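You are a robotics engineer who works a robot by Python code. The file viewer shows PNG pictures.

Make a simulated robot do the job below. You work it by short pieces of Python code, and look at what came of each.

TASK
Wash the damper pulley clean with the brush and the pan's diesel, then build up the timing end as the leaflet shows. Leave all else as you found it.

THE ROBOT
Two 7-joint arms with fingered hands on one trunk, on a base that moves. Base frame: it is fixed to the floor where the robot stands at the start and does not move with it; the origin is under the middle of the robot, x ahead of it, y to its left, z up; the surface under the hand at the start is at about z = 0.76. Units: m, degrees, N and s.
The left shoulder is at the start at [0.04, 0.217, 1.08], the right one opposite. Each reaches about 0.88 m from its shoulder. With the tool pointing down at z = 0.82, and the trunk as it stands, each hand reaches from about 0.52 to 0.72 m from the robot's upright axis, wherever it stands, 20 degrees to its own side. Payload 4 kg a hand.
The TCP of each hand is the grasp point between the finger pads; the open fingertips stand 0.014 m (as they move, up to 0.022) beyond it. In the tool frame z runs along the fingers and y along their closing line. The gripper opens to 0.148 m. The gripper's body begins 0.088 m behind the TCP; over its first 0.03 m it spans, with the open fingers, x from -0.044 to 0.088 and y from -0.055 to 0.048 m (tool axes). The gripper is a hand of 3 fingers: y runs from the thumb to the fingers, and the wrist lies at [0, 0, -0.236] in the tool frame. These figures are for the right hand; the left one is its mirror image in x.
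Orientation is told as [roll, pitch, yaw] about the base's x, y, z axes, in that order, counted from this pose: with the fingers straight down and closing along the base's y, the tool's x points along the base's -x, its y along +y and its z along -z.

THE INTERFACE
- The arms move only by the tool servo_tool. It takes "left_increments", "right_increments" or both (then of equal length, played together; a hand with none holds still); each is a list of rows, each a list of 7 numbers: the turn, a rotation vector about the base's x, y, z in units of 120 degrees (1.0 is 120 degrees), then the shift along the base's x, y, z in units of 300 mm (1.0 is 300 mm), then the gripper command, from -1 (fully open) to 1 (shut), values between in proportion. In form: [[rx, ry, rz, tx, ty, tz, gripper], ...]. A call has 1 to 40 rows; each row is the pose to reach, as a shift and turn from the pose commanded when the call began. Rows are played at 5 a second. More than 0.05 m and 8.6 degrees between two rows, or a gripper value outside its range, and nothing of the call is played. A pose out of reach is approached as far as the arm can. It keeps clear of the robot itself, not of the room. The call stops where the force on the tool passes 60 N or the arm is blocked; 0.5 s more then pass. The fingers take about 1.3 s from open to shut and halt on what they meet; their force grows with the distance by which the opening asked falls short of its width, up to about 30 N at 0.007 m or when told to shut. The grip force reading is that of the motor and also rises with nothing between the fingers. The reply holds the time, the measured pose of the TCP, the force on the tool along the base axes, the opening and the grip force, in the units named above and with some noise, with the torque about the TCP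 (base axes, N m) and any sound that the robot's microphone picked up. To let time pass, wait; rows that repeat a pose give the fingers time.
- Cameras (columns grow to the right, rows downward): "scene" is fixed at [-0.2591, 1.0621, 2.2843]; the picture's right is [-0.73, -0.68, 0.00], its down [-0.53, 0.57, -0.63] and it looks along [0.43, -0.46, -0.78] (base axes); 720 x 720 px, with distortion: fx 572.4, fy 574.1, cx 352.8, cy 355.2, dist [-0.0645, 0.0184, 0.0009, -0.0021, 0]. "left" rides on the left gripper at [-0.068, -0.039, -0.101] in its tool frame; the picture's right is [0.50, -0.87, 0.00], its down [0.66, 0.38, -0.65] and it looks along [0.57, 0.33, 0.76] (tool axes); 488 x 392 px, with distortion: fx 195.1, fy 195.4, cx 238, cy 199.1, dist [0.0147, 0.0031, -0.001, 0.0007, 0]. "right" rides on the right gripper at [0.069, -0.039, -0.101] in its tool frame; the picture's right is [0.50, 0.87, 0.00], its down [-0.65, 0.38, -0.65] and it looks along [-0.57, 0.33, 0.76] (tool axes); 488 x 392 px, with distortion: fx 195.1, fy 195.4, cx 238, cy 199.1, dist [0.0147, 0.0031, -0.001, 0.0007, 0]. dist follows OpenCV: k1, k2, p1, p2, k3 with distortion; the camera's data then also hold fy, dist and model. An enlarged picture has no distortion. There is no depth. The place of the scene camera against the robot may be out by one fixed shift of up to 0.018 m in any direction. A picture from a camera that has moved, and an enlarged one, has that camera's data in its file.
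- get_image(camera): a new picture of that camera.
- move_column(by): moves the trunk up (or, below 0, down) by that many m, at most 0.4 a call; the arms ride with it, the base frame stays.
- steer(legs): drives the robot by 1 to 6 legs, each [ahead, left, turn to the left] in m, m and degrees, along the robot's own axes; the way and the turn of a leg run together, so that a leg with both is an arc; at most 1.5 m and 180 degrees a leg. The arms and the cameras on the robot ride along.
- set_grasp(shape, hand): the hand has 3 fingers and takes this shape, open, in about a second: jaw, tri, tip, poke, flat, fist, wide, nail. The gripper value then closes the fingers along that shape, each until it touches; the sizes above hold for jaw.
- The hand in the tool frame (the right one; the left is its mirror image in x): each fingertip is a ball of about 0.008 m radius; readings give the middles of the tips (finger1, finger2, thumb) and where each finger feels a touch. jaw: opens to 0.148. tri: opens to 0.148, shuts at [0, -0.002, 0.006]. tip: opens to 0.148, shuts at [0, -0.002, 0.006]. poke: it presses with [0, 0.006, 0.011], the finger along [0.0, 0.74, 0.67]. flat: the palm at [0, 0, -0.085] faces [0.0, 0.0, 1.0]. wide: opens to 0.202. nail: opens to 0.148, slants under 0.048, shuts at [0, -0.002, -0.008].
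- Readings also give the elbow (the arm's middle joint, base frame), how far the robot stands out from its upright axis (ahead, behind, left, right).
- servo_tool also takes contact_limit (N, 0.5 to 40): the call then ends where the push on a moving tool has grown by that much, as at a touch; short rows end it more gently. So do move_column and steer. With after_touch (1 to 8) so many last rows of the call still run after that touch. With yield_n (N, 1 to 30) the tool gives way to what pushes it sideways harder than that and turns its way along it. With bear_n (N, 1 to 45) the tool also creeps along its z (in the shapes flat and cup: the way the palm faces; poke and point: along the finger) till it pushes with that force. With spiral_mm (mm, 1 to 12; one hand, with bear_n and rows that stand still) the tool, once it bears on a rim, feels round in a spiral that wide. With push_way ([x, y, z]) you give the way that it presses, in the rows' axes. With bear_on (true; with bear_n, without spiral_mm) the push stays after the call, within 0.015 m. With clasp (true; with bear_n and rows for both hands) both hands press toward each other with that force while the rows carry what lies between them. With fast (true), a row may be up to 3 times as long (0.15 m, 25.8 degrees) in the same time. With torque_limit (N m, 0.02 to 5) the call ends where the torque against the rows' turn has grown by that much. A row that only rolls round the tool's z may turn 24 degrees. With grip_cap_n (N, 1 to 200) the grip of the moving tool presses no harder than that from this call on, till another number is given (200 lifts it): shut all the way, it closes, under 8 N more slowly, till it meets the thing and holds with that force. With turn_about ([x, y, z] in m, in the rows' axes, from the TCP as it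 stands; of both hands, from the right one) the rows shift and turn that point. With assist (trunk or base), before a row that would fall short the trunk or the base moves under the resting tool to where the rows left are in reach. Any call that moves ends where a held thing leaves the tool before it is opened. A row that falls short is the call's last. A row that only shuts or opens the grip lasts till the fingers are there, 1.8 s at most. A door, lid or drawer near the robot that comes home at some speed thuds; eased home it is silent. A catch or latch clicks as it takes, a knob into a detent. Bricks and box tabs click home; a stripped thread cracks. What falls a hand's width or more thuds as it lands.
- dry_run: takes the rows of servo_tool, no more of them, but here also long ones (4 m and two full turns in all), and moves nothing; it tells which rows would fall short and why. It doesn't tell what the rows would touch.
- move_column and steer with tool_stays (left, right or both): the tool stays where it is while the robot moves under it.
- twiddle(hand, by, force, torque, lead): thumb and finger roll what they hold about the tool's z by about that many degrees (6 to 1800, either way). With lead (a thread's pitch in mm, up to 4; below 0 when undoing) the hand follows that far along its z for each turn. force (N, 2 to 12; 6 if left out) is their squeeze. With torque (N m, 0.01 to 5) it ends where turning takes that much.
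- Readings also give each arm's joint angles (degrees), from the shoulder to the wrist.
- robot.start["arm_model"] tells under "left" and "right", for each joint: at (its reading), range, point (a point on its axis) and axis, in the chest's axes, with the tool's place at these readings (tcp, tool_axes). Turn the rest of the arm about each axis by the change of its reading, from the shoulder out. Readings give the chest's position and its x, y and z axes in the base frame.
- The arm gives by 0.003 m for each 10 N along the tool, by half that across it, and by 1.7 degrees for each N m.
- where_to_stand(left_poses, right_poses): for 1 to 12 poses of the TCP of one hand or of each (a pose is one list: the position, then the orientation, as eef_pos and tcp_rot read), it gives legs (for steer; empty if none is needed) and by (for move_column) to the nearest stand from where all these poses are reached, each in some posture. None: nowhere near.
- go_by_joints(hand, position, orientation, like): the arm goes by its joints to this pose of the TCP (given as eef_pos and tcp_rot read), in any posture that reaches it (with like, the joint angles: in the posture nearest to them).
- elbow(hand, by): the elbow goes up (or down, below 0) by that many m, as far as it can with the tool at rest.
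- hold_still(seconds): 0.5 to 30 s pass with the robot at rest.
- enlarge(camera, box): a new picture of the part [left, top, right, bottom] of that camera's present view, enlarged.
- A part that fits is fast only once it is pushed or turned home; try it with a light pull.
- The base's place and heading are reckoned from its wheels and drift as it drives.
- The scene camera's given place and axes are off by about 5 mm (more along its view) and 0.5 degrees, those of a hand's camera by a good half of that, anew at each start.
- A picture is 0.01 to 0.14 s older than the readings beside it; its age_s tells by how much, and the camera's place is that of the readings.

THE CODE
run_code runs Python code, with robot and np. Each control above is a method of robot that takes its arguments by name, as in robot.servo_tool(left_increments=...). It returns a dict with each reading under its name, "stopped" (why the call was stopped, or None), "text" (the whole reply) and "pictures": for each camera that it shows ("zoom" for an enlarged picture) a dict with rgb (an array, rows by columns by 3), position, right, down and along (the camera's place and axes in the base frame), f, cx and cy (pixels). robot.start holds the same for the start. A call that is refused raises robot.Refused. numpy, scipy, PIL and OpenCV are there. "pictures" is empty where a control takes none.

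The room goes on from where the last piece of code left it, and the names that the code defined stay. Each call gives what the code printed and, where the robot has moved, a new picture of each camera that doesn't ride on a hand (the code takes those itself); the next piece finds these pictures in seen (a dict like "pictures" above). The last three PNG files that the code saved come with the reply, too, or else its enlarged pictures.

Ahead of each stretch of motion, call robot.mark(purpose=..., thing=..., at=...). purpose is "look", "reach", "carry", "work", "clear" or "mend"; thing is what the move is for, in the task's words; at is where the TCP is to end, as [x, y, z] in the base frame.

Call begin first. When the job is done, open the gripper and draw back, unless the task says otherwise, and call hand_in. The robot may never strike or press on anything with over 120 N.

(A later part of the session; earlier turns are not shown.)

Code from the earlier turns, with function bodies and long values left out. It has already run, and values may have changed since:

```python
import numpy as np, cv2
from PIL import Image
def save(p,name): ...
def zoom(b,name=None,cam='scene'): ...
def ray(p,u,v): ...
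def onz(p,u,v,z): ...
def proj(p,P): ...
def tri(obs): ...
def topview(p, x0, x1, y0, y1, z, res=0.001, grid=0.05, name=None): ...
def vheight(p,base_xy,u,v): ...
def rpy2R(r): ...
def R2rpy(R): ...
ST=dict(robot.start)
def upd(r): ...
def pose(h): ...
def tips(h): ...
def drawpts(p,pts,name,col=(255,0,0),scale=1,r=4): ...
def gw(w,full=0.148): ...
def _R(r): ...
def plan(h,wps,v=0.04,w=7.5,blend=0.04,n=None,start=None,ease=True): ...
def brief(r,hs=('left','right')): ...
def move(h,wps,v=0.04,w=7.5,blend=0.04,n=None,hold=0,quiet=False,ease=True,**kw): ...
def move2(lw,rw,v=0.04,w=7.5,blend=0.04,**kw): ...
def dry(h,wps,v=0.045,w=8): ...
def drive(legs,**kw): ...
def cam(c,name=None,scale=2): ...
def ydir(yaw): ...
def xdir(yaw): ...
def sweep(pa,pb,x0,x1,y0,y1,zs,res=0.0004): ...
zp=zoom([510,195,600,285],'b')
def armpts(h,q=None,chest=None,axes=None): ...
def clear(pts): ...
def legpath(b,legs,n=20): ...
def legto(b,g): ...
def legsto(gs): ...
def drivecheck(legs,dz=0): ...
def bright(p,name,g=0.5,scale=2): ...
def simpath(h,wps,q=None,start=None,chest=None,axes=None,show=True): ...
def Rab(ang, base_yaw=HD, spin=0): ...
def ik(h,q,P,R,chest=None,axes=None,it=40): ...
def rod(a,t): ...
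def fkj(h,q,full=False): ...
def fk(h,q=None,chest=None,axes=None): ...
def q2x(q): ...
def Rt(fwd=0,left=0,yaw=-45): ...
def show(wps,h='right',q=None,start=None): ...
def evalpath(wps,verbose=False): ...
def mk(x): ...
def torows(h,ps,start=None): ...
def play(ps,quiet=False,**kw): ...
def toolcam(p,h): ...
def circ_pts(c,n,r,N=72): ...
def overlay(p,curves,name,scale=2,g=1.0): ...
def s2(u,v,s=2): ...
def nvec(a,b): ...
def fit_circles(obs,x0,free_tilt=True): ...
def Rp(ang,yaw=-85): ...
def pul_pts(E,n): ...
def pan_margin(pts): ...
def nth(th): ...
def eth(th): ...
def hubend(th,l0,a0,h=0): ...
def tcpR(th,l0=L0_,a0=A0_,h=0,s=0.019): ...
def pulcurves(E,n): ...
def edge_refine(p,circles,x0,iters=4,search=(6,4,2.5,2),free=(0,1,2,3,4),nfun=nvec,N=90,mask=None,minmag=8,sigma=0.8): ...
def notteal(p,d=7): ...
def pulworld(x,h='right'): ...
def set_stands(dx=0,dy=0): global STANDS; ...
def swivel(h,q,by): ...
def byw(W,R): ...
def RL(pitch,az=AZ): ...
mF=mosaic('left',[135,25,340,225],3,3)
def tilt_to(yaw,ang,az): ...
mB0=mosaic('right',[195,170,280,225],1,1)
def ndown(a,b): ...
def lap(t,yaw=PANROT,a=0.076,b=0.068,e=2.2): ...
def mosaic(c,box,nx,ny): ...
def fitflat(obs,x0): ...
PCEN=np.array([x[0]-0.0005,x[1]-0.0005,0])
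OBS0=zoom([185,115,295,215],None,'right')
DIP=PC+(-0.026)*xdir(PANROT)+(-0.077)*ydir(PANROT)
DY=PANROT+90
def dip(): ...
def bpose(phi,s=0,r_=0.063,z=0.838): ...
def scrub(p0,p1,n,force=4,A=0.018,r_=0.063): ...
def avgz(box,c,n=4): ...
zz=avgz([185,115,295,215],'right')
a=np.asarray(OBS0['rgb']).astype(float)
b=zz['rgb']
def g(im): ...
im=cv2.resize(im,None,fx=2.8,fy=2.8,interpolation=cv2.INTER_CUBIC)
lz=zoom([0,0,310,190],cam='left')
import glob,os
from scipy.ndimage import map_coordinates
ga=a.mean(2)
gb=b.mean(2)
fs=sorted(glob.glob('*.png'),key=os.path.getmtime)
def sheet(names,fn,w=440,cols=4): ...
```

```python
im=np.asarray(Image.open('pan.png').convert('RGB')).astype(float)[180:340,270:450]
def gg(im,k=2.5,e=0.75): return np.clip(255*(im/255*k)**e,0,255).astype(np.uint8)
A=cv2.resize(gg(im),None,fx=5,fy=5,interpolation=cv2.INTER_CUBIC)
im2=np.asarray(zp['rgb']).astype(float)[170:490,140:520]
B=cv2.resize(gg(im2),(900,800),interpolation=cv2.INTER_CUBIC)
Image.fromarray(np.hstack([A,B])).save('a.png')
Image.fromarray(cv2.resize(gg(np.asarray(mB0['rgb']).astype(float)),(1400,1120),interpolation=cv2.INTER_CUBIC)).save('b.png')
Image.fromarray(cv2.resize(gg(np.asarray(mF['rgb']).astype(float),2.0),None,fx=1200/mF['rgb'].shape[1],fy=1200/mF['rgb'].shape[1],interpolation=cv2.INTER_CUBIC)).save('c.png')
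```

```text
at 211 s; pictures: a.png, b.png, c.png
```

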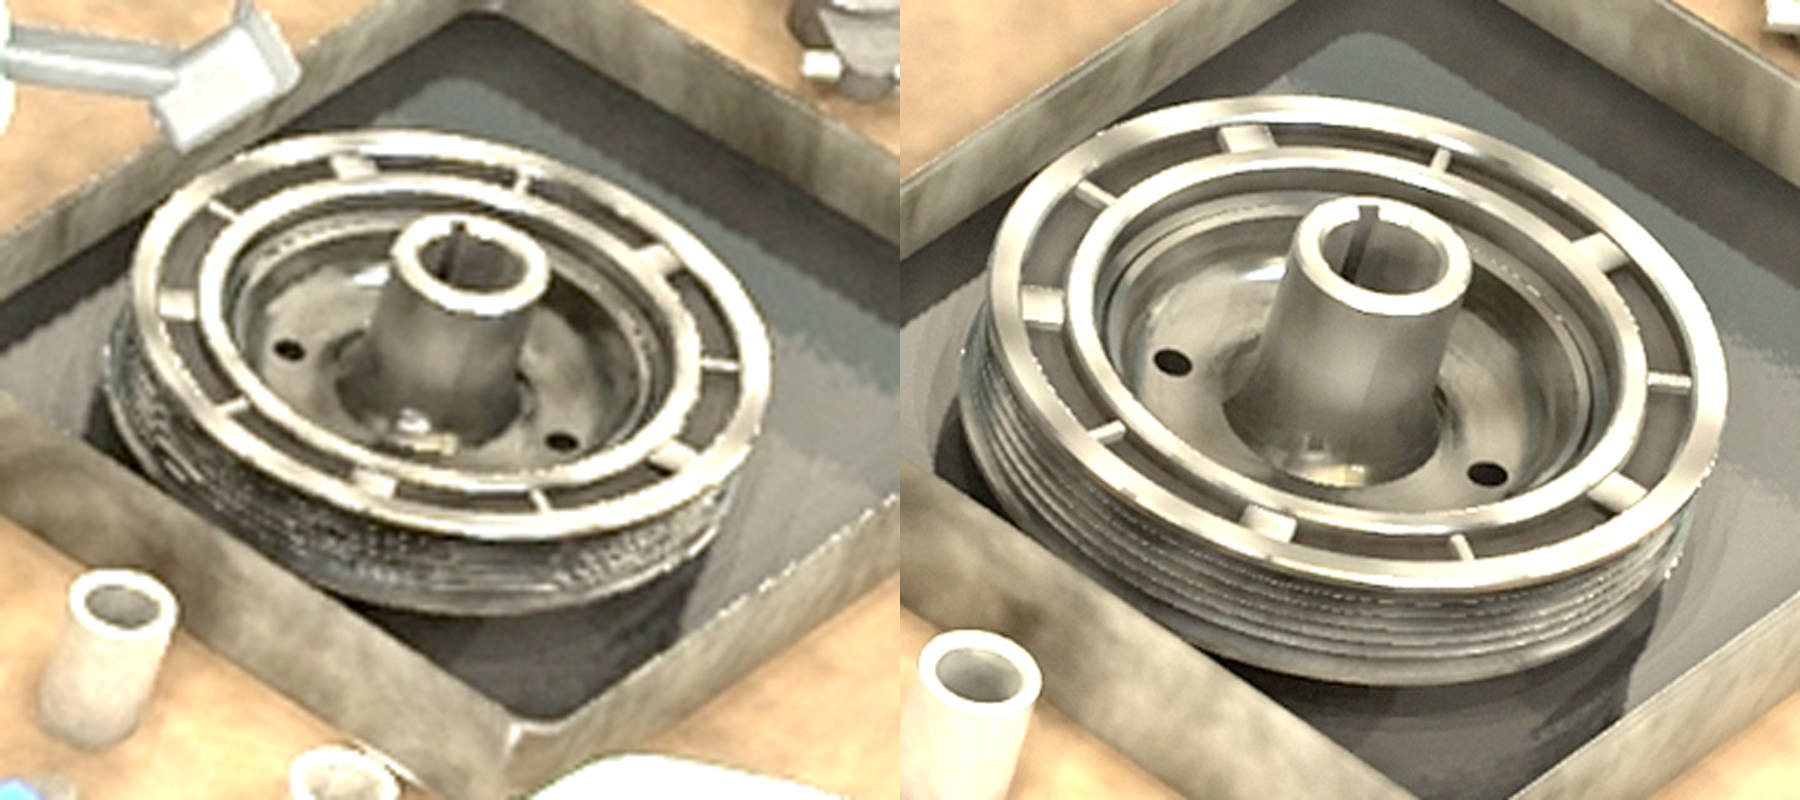

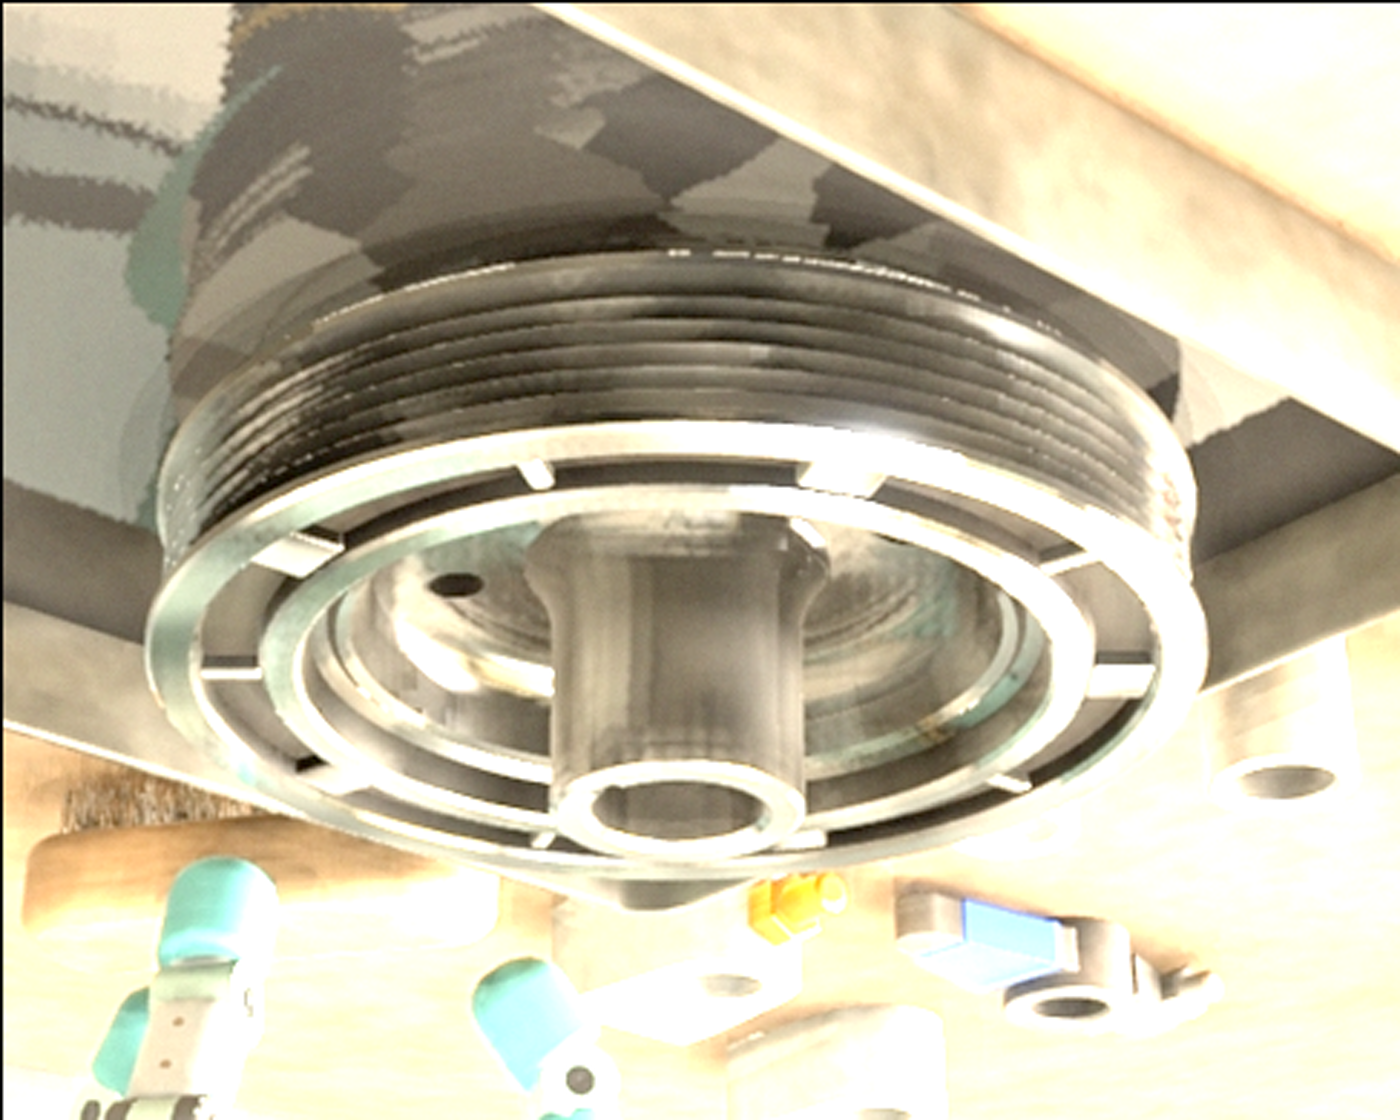

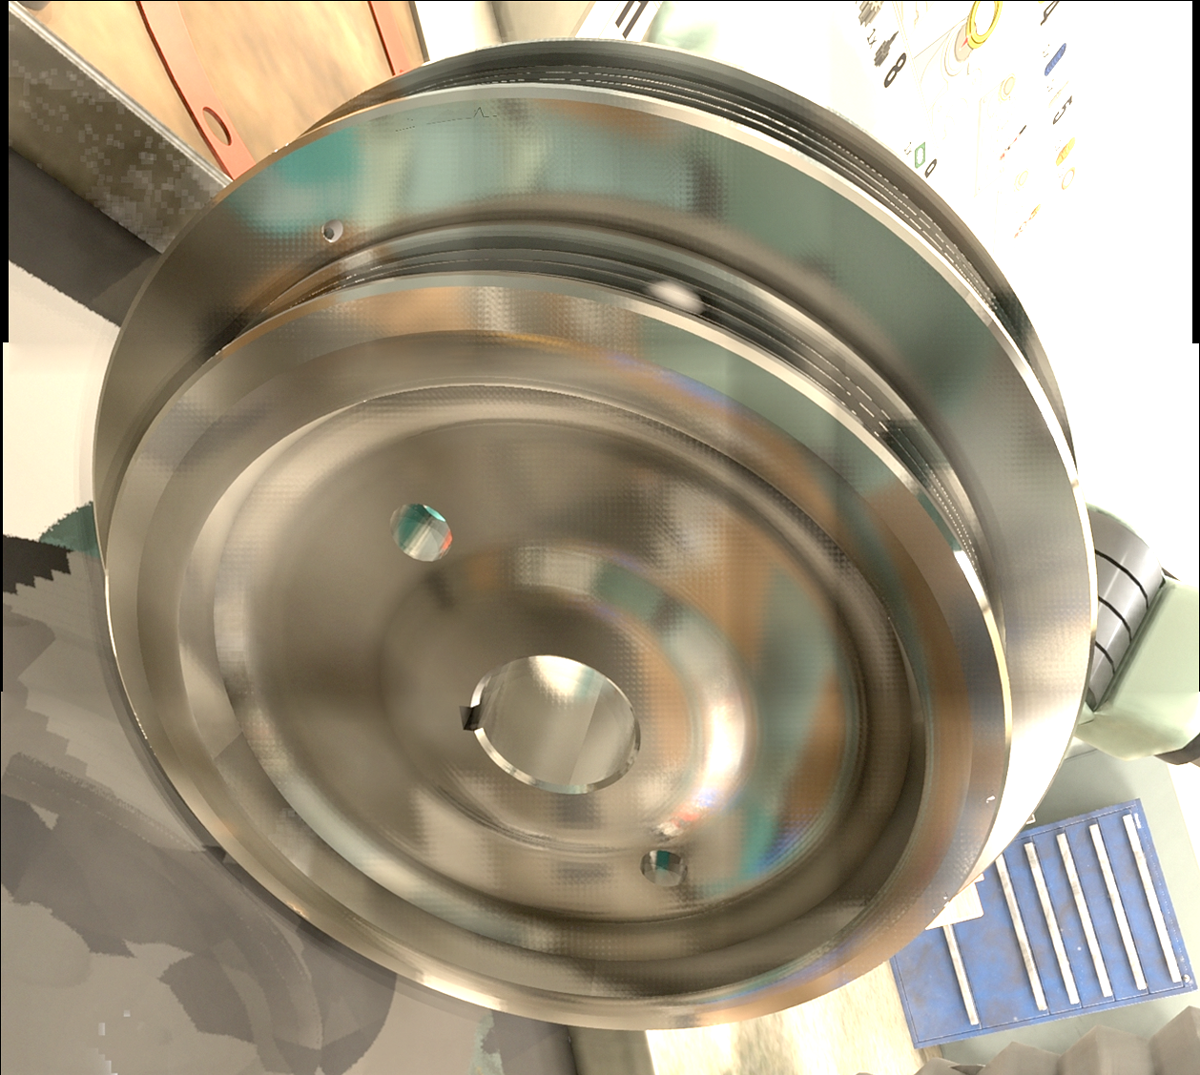

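```python
robot.mark(purpose="work",thing="damper pulley (scrub with the brush)",at=np.round(bpose(-97.5)[0],3).tolist())
r=scrub(15,-40,24,force=6,A=0.02)
if not r['stopped'] and np.hypot(*r['left_ft_force'][:2])<7 and abs(r['left_gripper_width']-0.047)<0.004:
    r=scrub(-40,-97.5,24,force=6,A=0.02)
z=avgz([185,115,295,215],'right',2)
b=z['rgb']
im=np.hstack([g(a)[130:392,40:390],g(b)[130:392,40:390]]); im=cv2.resize(im,None,fx=2.5,fy=2.5,interpolation=cv2.INTER_CUBIC)
Image.fromarray(im).save('cmp.png')
lz=zoom([0,0,310,250],cam='left'); bright(lz,'lz',0.7,2.5)
```

```text
t=216.4 stop=None
 left P=[0.4535, -0.8737, 0.8379] rot=[0.0, 0.3, 140.0] F=[1.7, 0.5, 5.9] T=[-0.04, 0.04, 0.01] w=0.0468 gf=20.0
 | left_touch: [[-0.0156, 0.0114, 0.0054], [0.0208, 0.0133, 0.005], [-0.0004, -0.0253, 0.0036]]
 | left joints allow a turn about the tool's z of: [280.0, -80.0]
t=221.8 stop=None
 left P=[0.4069, -0.915, 0.8369] rot=[0.3, -0.1, 82.5] F=[1.7, -0.1, 6.3] T=[-0.01, 0.02, 0.01] w=0.0462 gf=20.1
 | left_touch: [[-0.0157, 0.0125, 0.0059], [0.0203, 0.0127, 0.0055], [-0.0007, -0.0255, 0.0056]]
 | left joints allow a turn about the tool's z of: [230.0, -120.0]
at 222 s; pictures: scene, cmp.png, lz.png
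```

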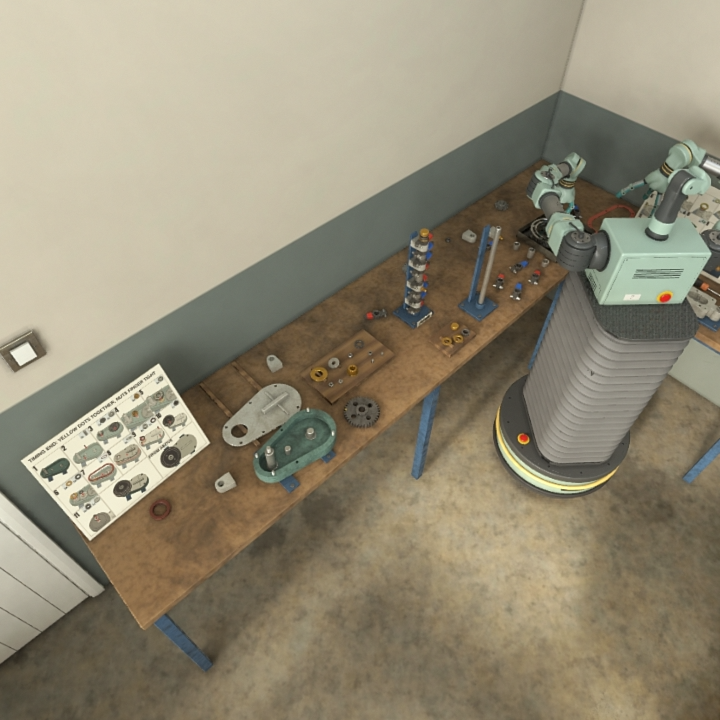

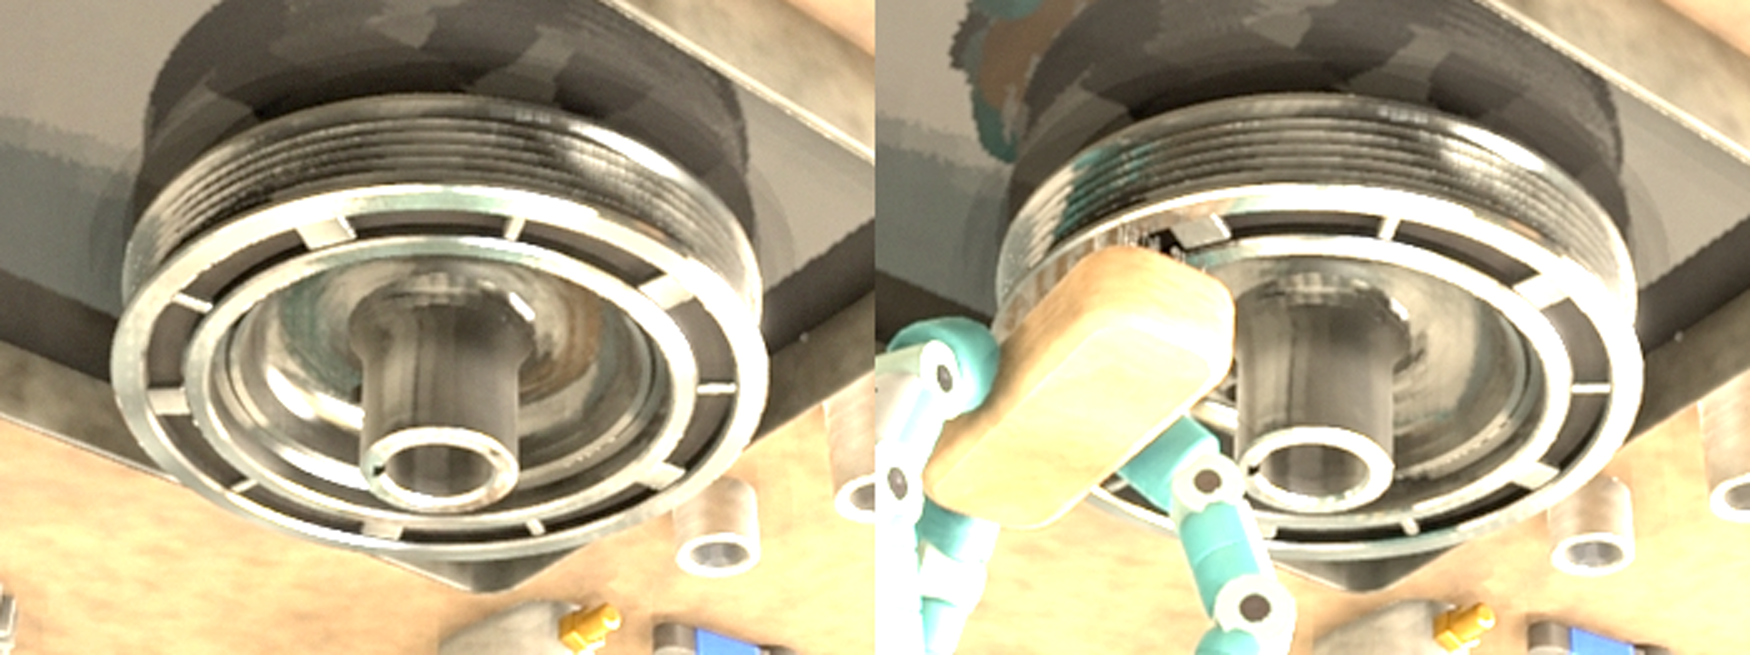

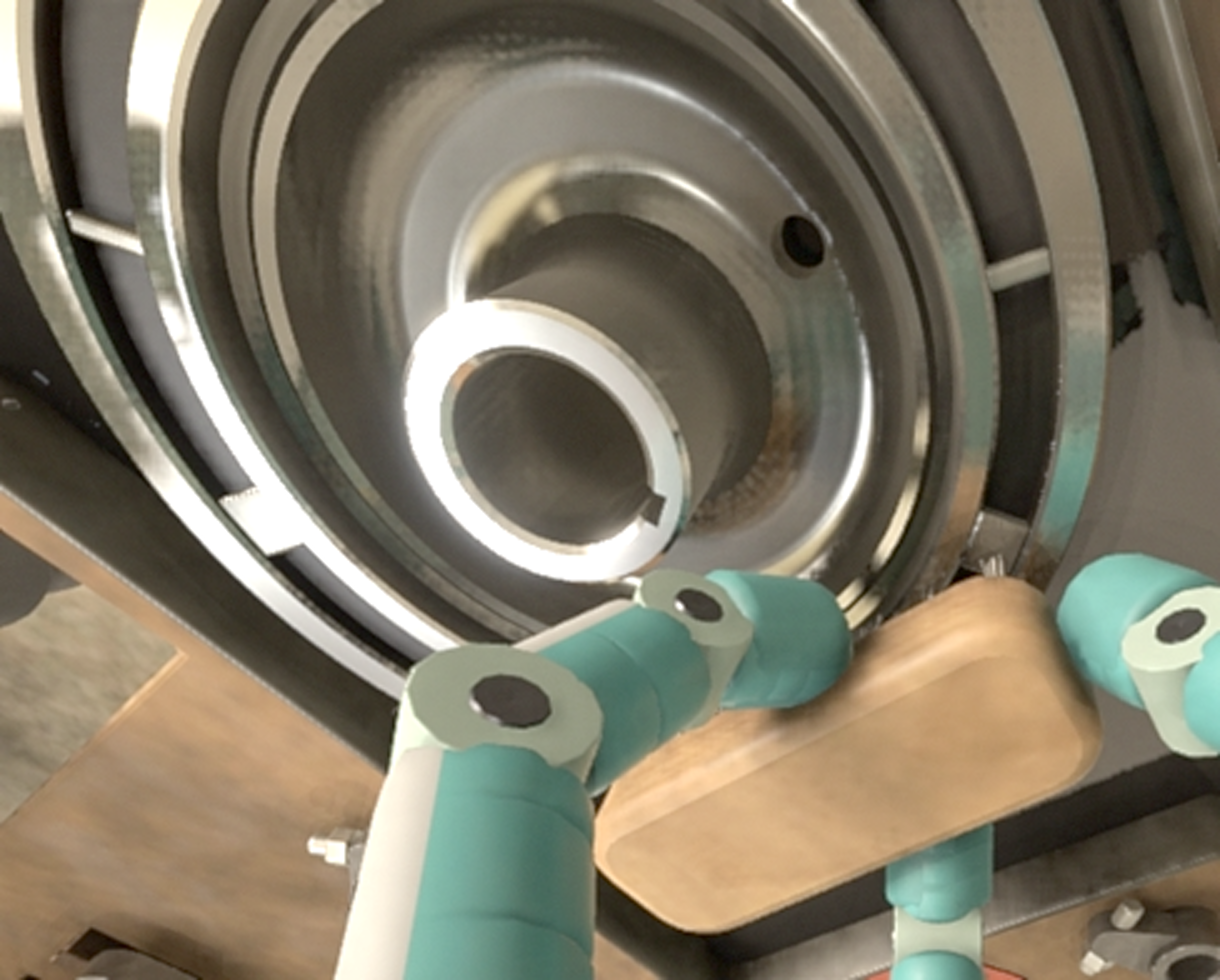

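```python
print(DIP,DY)
def redip(phi_next,yaw_from=None):
    P,R=pose('left')
    robot.mark(purpose="work",thing="brush (dip in the pan's diesel)",at=np.round(DIP,3).tolist())
    move('left',[(P+[0,0,0.016],None,None),(np.r_[DIP[:2],0.853],[0,0,DY],None),(DIP+[0,0,0.014],None,None)],v=0.03,w=8,blend=0.012,quiet=True)
    r=move('left',[(DIP+[0,0,-0.006],None,None)],v=0.004,contact_limit=2.5)
    return r
r=redip(-97.5)
z=avgz([150,80,330,215],'right',1); bright(z,'a',0.7,2.5)
```

```text
[ 0.34317192 -0.95994757  0.791     ] 82.5
t=225.5 stop=stopped in row 6 (left hand): the force on the tool changed by as much as was asked; the commanded pose now lies on the row's line, as far along as the tool got
 left P=[0.3419, -0.9614, 0.7902] rot=[0.2, 0.0, 82.3] F=[0.0, 0.2, 1.4] T=[-0.02, 0.04, -0.01] w=0.0469 gf=20.1
 | left_touch: [[-0.0169, 0.0127, 0.0044], [0.0205, 0.0125, 0.005], [0.0002, -0.025, 0.0048]]
 | left joints allow a turn about the tool's z of: [230.0, -120.0]
 | stopped in row 6 (left hand): the force on the tool changed by as much as was asked; the commanded pose now lies on the row's line, as far along as the tool got
at 226 s; pictures: scene, a.png
```

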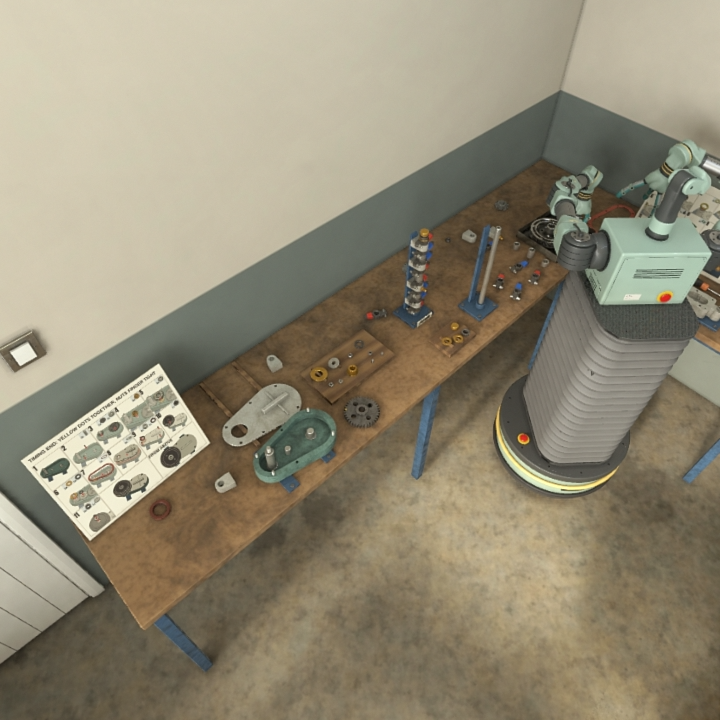

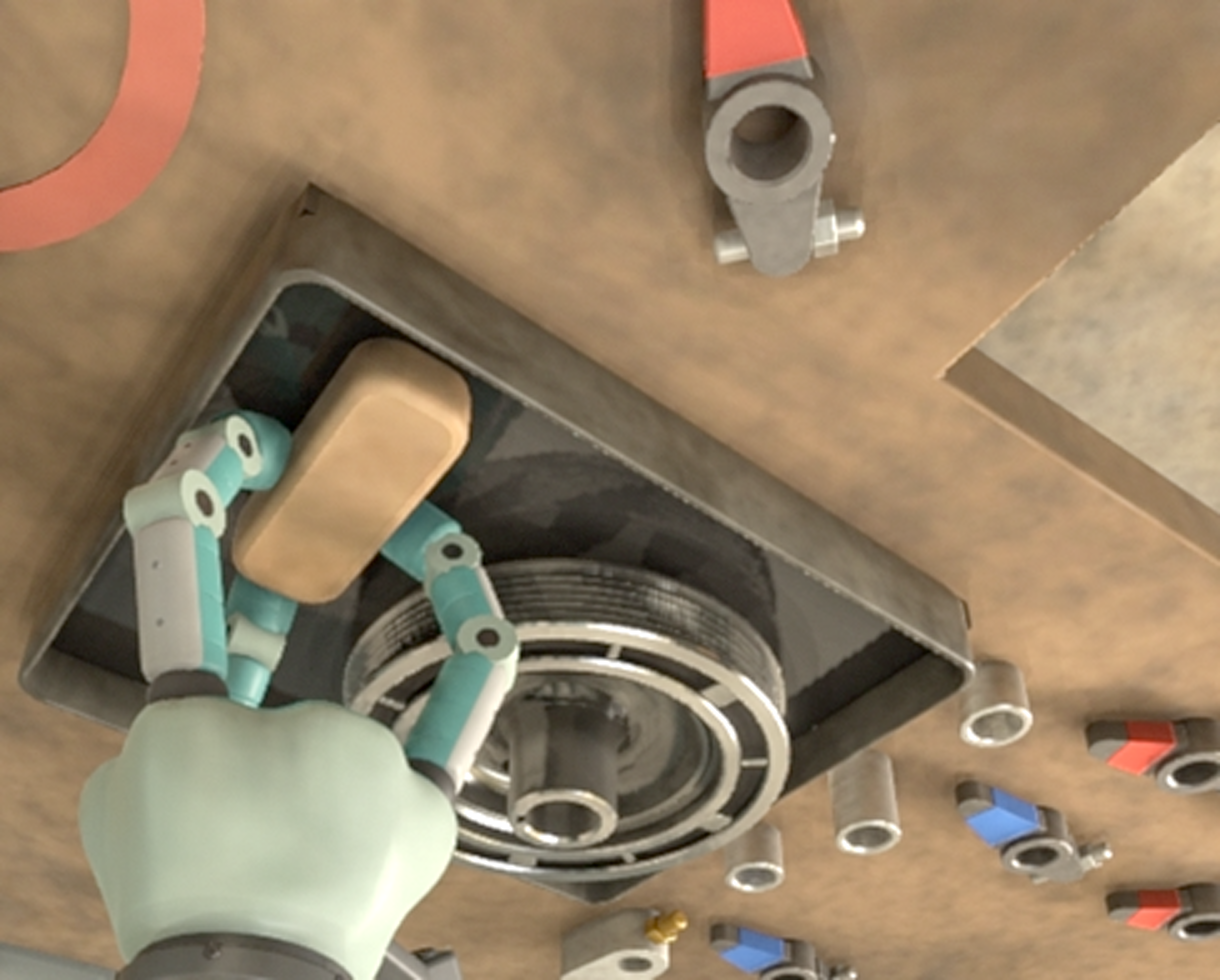

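```python
def toring(phi):
    P,R=pose('left'); Pb,Rb=bpose(phi)
    robot.mark(purpose="work",thing="damper pulley (scrub with the brush)",at=np.round(Pb,3).tolist())
    return move('left',[(np.r_[P[:2],0.853],None,None),(Pb+[0,0,0.014],Rb,None),(Pb+[0,0,0.002],None,None)],v=0.03,w=8,blend=0.012,quiet=True)
def okk(r): return (not r['stopped']) and np.hypot(*r['left_ft_force'][:2])<7 and abs(r['left_gripper_width']-0.047)<0.004
r=toring(-100); brief(r,('left',))
r=scrub(-100,-150,24,force=6,A=0.02)
if okk(r): r=scrub(-150,-200,24,force=6,A=0.02)
print(r['left_elbow'])
z=avgz([150,80,330,215],'right',1); bright(z,'a',0.7,2.5)
lz=zoom([0,0,310,250],cam='left'); bright(lz,'lz',0.7,2.5)
```

```text
t=227.6 stop=None
 left P=[0.4035, -0.9128, 0.8407] rot=[-0.2, -0.1, 80.3] F=[-0.1, 0.2, -0.7] T=[-0.02, 0.01, 0.0] w=0.0472 gf=19.9
 | left_touch: [[-0.0153, 0.0133, 0.0053], [0.0196, 0.0129, 0.0039], [0.0, -0.0255, 0.004]]
 | left joints allow a turn about the tool's z of: [230.0, -120.0]
t=233.0 stop=None
 left P=[0.3516, -0.9002, 0.8374] rot=[-0.1, 0.1, 29.9] F=[1.0, -0.9, 4.9] T=[0.01, 0.02, -0.01] w=0.0467 gf=19.9
 | left_touch: [[-0.0159, 0.0128, 0.0042], [0.0207, 0.013, 0.0046], [0.0002, -0.0251, 0.0048]]
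 | left joints allow a turn about the tool's z of: [190.0, -170.0]
t=238.5 stop=None
 left P=[0.3267, -0.8505, 0.8377] rot=[0.0, 0.1, -20.1] F=[-0.4, -1.2, 4.9] T=[0.06, 0.0, 0.01] w=0.0470 gf=20.3
 | left_touch: [[-0.0158, 0.0129, 0.0044], [0.0206, 0.0127, 0.0046], [0.0002, -0.0246, 0.004]]
 | left joints allow a turn about the tool's z of: [150.0, -220.0]
[0.4234, -0.6009, 1.1628]
at 238 s; pictures: scene, a.png, lz.png
```

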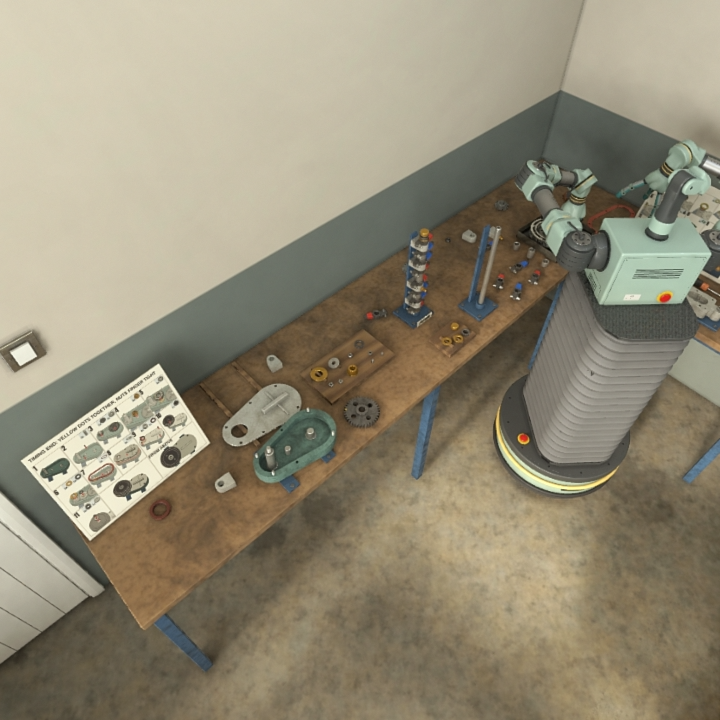

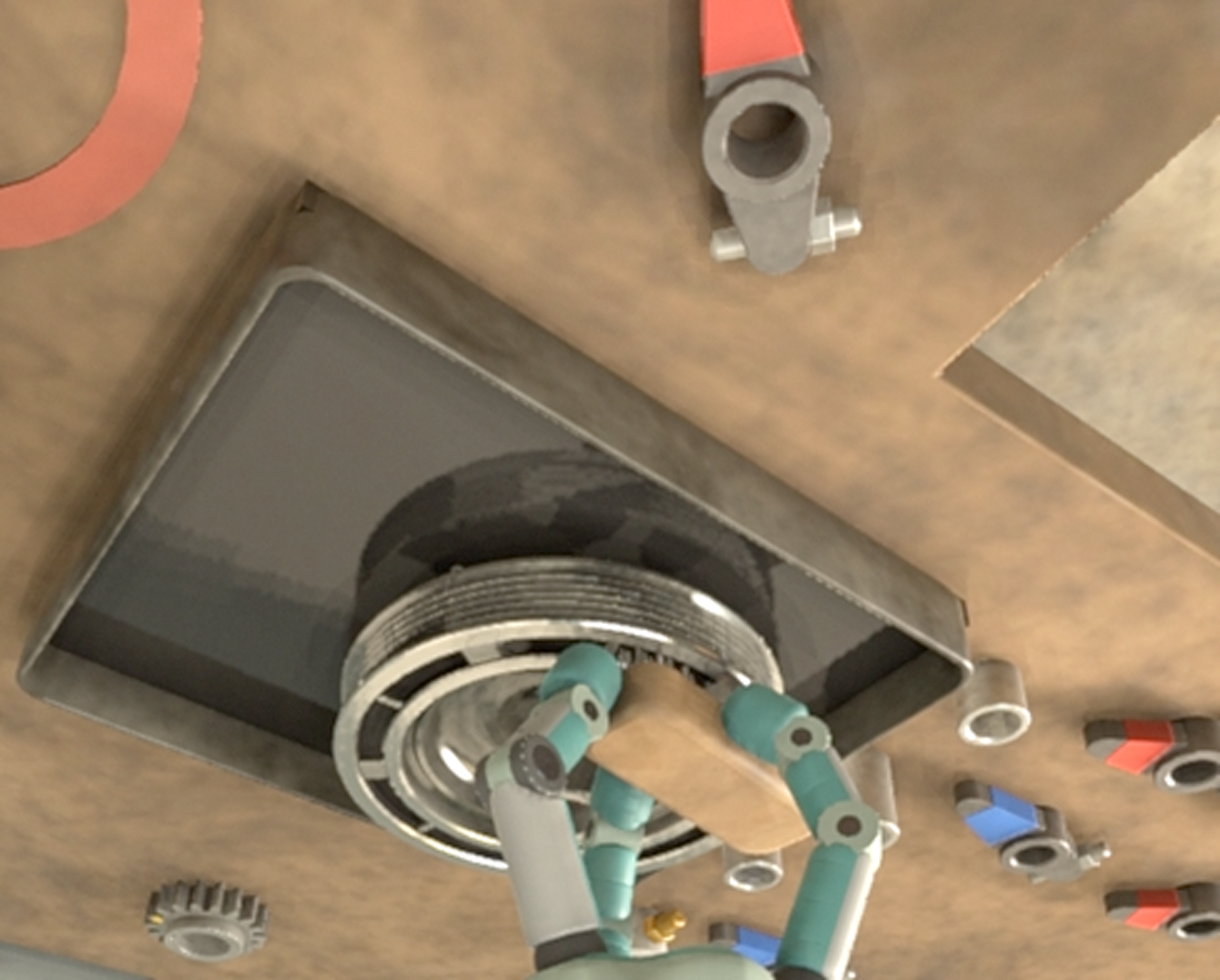

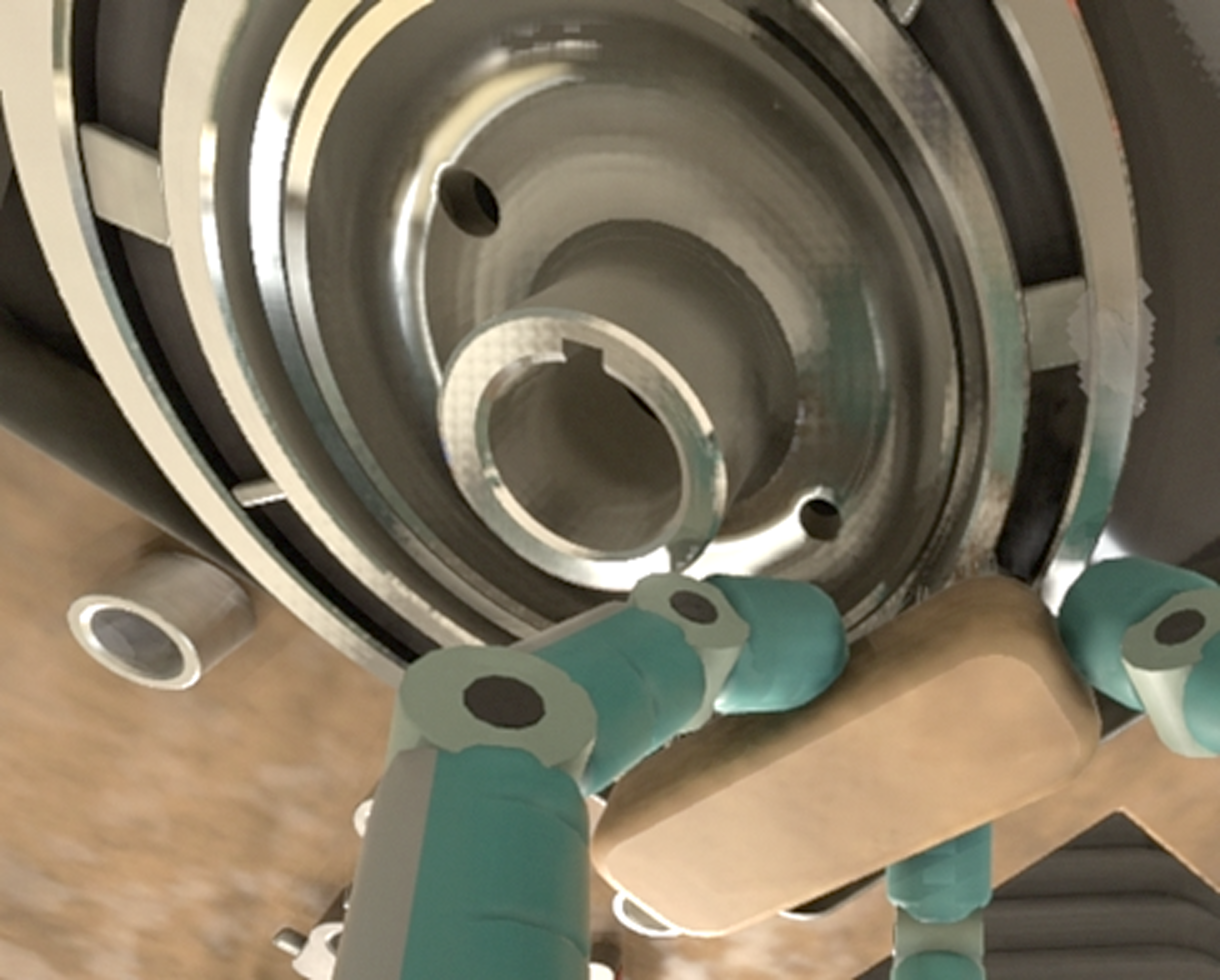

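```python
lz2=zoom([235,20,335,150],cam='left'); bright(lz2,'lz',0.7,2.5)
z=avgz([185,115,295,215],'right',2); b=z['rgb']
im=np.hstack([g(a)[130:392,40:390],g(b)[130:392,40:390]]); im=cv2.resize(im,None,fx=2.5,fy=2.5,interpolation=cv2.INTER_CUBIC)
Image.fromarray(im).save('cmp.png')
zq=avgz([195,140,250,184],'right',2); bright(zq,'a',0.7,2.5)
```

```text
at 238 s; pictures: lz.png, cmp.png, a.png
```

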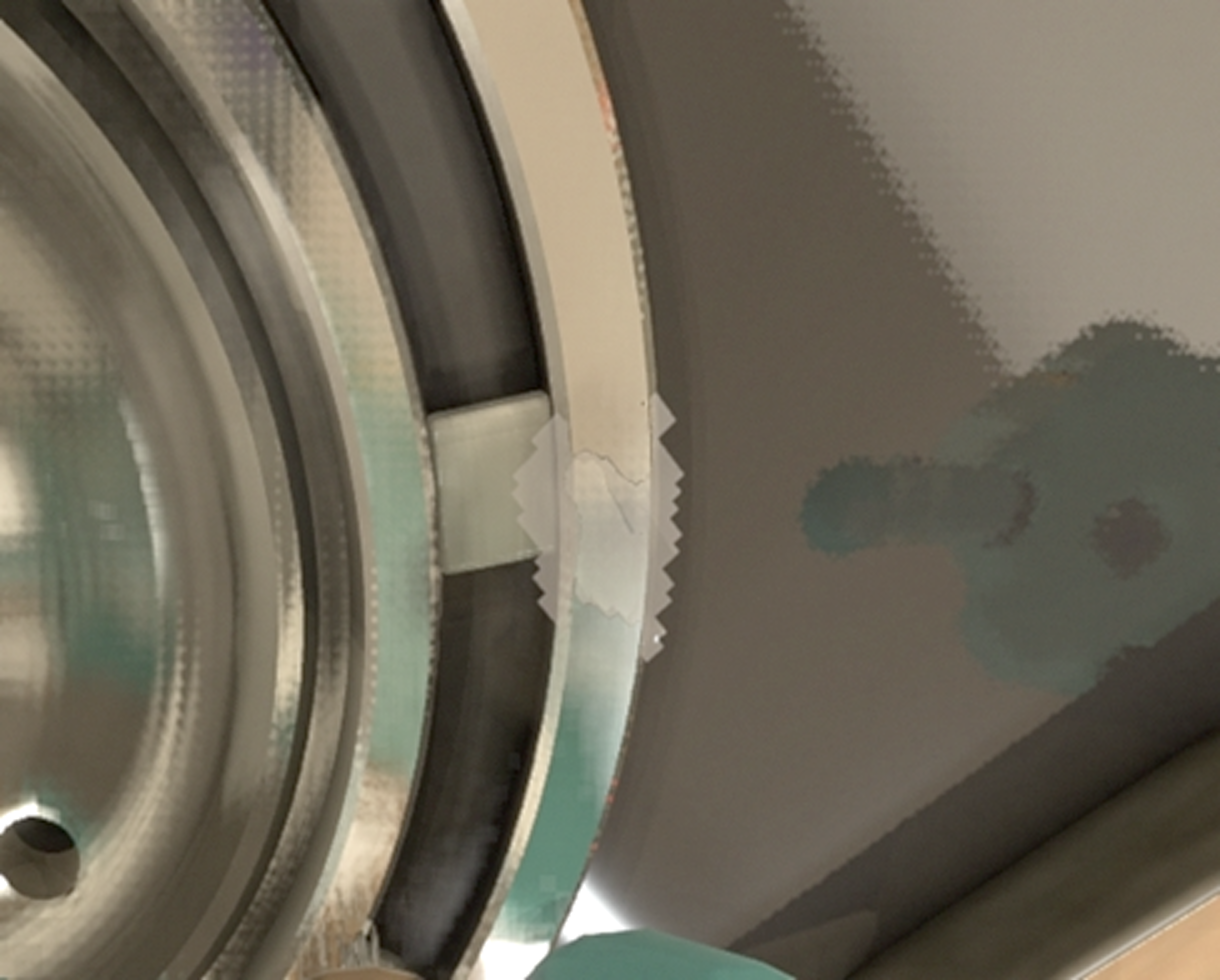

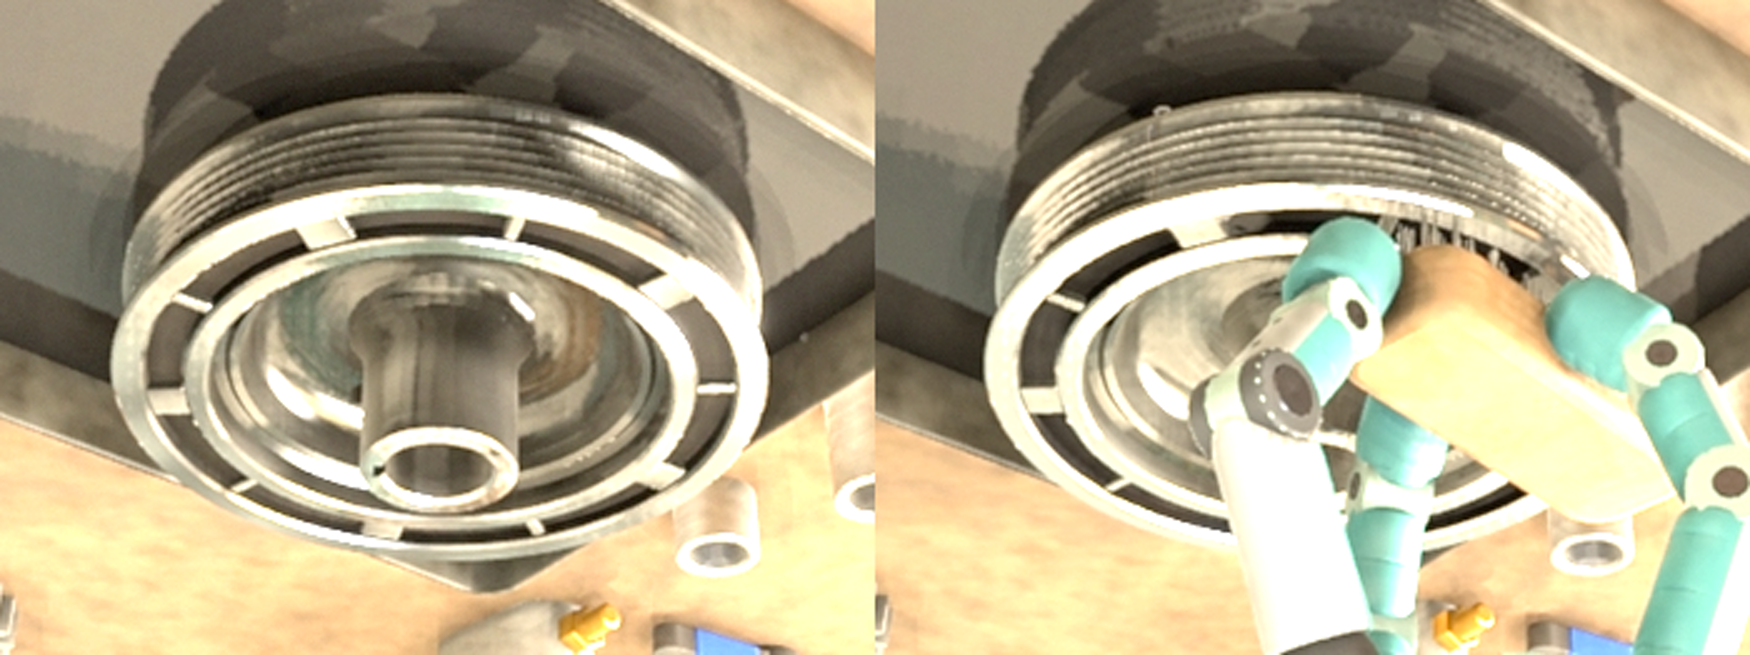

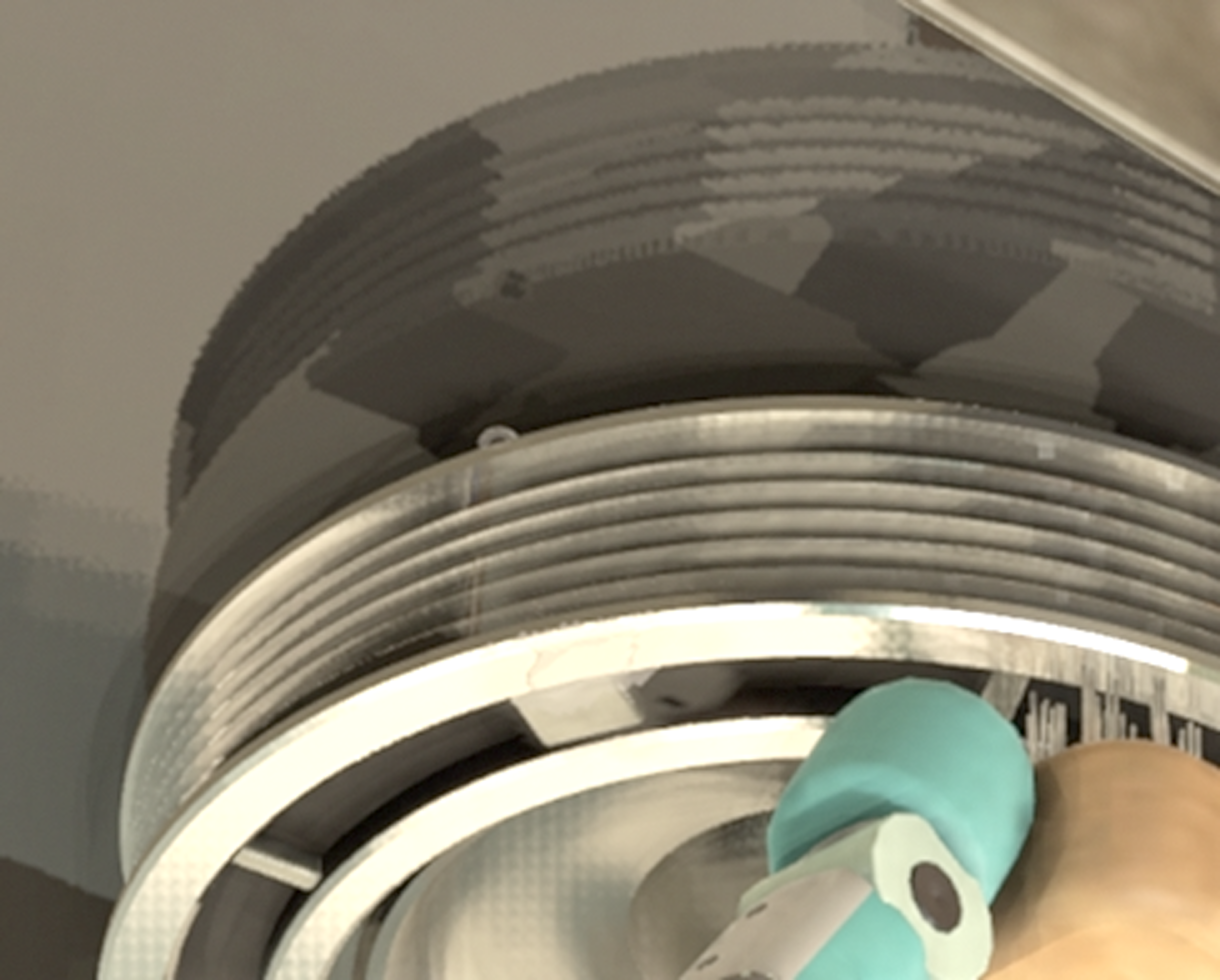

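```python
def samp(p,im,rr,zs,ph,dph=4):
    us=np.array([np.ravel(proj(p,PCEN+rr*xdir(ph+e)+[0,0,zv])) for zv in zs for e in np.linspace(-dph,dph,7)])
    return np.array([map_coordinates(im[...,c],[us[:,1],us[:,0]],order=1).mean() for c in range(3)])
b0=zz['rgb']
for ph in range(-230,-60,12):
    zs=np.linspace(0.787,0.803,17)
    print(ph,'groove',np.round(samp(z,a,0.078,zs,ph)),np.round(samp(z,b0,0.078,zs,ph)),np.round(samp(z,b,0.078,zs,ph)))
for ph in (-150,-114,-108,-84,-76,-48,-40,-10):
    print(ph,'pocket',np.round(samp(z,a,0.0675,[0.8055],ph)),np.round(samp(z,b0,0.0675,[0.8055],ph)),np.round(samp(z,b,0.0675,[0.8055],ph)))
print(a[60:110,330:420].mean((0,1)),b[60:110,330:420].mean((0,1)))
```

```text
-230 groove [72. 65. 53.] [95. 87. 73.] [ 84. 109.  91.]
-218 groove [150. 137. 114.] [162. 149. 125.] [128. 138. 115.]
-206 groove [87. 79. 66.] [97. 89. 75.] [116. 109.  91.]
-194 groove [78. 72. 59.] [96. 89. 73.] [118. 110.  91.]
-182 groove [73. 68. 56.] [88. 82. 68.] [84. 77. 63.]
-170 groove [49. 46. 37.] [58. 54. 44.] [58. 53. 42.]
-158 groove [39. 35. 28.] [47. 43. 34.] [66. 61. 49.]
-146 groove [43. 39. 30.] [50. 46. 36.] [70. 65. 52.]
-134 groove [34. 30. 23.] [41. 37. 29.] [59. 53. 42.]
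-122 groove [35. 31. 23.] [41. 37. 28.] [55. 50. 39.]
-110 groove [46. 41. 32.] [53. 47. 37.] [61. 55. 42.]
-98 groove [65. 58. 45.] [82. 74. 58.] [99. 90. 72.]
-86 groove [63. 60. 48.] [70. 67. 55.] [99. 95. 77.]
-74 groove [92. 88. 73.] [99. 95. 79.] [125. 120. 100.]
-62 groove [106. 102.  85.] [116. 113.  94.] [128. 125. 104.]
-150 pocket [44. 39. 30.] [44. 38. 30.] [17. 15. 11.]
-114 pocket [40. 34. 26.] [40. 34. 27.] [21. 17. 14.]
-108 pocket [40. 34. 25.] [39. 33. 26.] [21. 18. 13.]
-84 pocket [43. 37. 28.] [42. 37. 29.] [30. 26. 21.]
-76 pocket [41. 36. 28.] [41. 35. 28.] [31. 28. 22.]
-48 pocket [55. 50. 39.] [53. 48. 37.] [43. 39. 30.]
-40 pocket [41. 37. 27.] [32. 27. 19.] [32. 29. 21.]
-10 pocket [77. 72. 60.] [49. 43. 33.] [75. 71. 58.]
[161.98511111 121.39577778  81.31111111] [157.82511111 118.07722222  79.301     ]
at 238 s; pictures: none, as the robot has not moved
```

```python
HIST=[]
def meter(show=True,name='cmp'):
    z=avgz([185,115,295,215],'right',2); b=z['rgb']; HIST.append((ST['t'],z))
    k=b[60:110,330:420].mean()/a[60:110,330:420].mean()
    zs=np.linspace(0.787,0.803,17)
    print('t',ST['t'],'k %.2f'%k,'grooves',[int(samp(z,b,0.078,zs,ph).mean()/k) for ph in range(-206,-60,12)],'pockets',[int(samp(z,b,0.0675,[0.8055],ph).mean()/k) for ph in (-250,-222,-186,-150,-114,-84,-76,-40)])
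    if show:
        im=np.hstack([g(a)[130:392,40:390],g(b)[130:392,40:390]]); Image.fromarray(cv2.resize(im,None,fx=2.5,fy=2.5,interpolation=cv2.INTER_CUBIC)).save(name+'.png')
zs=np.linspace(0.787,0.803,17)
print('start',[int(samp(z,a,0.078,zs,ph).mean()) for ph in range(-206,-60,12)],[int(samp(z,a,0.0675,[0.8055],ph).mean()) for ph in (-250,-222,-186,-150,-114,-84,-76,-40)])
meter(False)
robot.mark(purpose="work",thing="damper pulley (scrub with the brush)",at=np.round(bpose(-296)[0],3).tolist())
r=scrub(-200,-250,24,force=6,A=0.02); meter(False); print(r['left_elbow'])
if okk(r): r=scrub(-250,-296,24,force=6,A=0.02)
print(r['left_elbow']); meter()
lz=zoom([0,0,310,250],cam='left'); bright(lz,'lz',0.7,2.5)
```

```text
start [77, 69, 65, 43, 33, 37, 29, 29, 39, 56, 56, 84, 97] [33, 46, 42, 37, 33, 35, 35, 35]
t 238.5 k 0.97 grooves [108, 109, 76, 52, 60, 63, 52, 49, 53, 89, 92, 118, 122] pockets [136, 91, 27, 14, 17, 26, 27, 28]
t=243.9 stop=None
 left P=[0.3537, -0.8009, 0.8375] rot=[0.1, -0.3, -70.1] F=[-1.9, -0.5, 5.2] T=[-0.02, -0.04, 0.01] w=0.0466 gf=20.2
 | left_touch: [[-0.0156, 0.0131, 0.0042], [0.02, 0.0128, 0.0041], [-0.0001, -0.025, 0.0032]]
 | left joints allow a turn about the tool's z of: [110.0, -270.0]
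t 243.9 k 1.05 grooves [113, 104, 79, 53, 61, 64, 53, 50, 54, 90, 91, 118, 123] pockets [83, 57, 29, 25, 24, 29, 30, 28]
[0.4467, -0.5577, 1.1827]
t=249.4 stop=None
 left P=[0.3988, -0.7864, 0.8369] rot=[-0.1, 0.2, -116.0] F=[-1.9, 0.5, 4.4] T=[0.01, -0.03, 0.02] w=0.0471 gf=20.1
 | left_touch: [[-0.0157, 0.0144, 0.0037], [0.02, 0.0117, 0.004], [0.0, -0.025, 0.0035]]
 | left joints allow a turn about the tool's z of: [50.0, -320.0]
[0.456, -0.5357, 1.1927]
t 249.4 k 1.04 grooves [113, 109, 101, 71, 61, 64, 52, 49, 55, 86, 92, 116, 121] pockets [14, 39, 39, 32, 27, 29, 30, 26]
at 249 s; pictures: scene, cmp.png, lz.png
```

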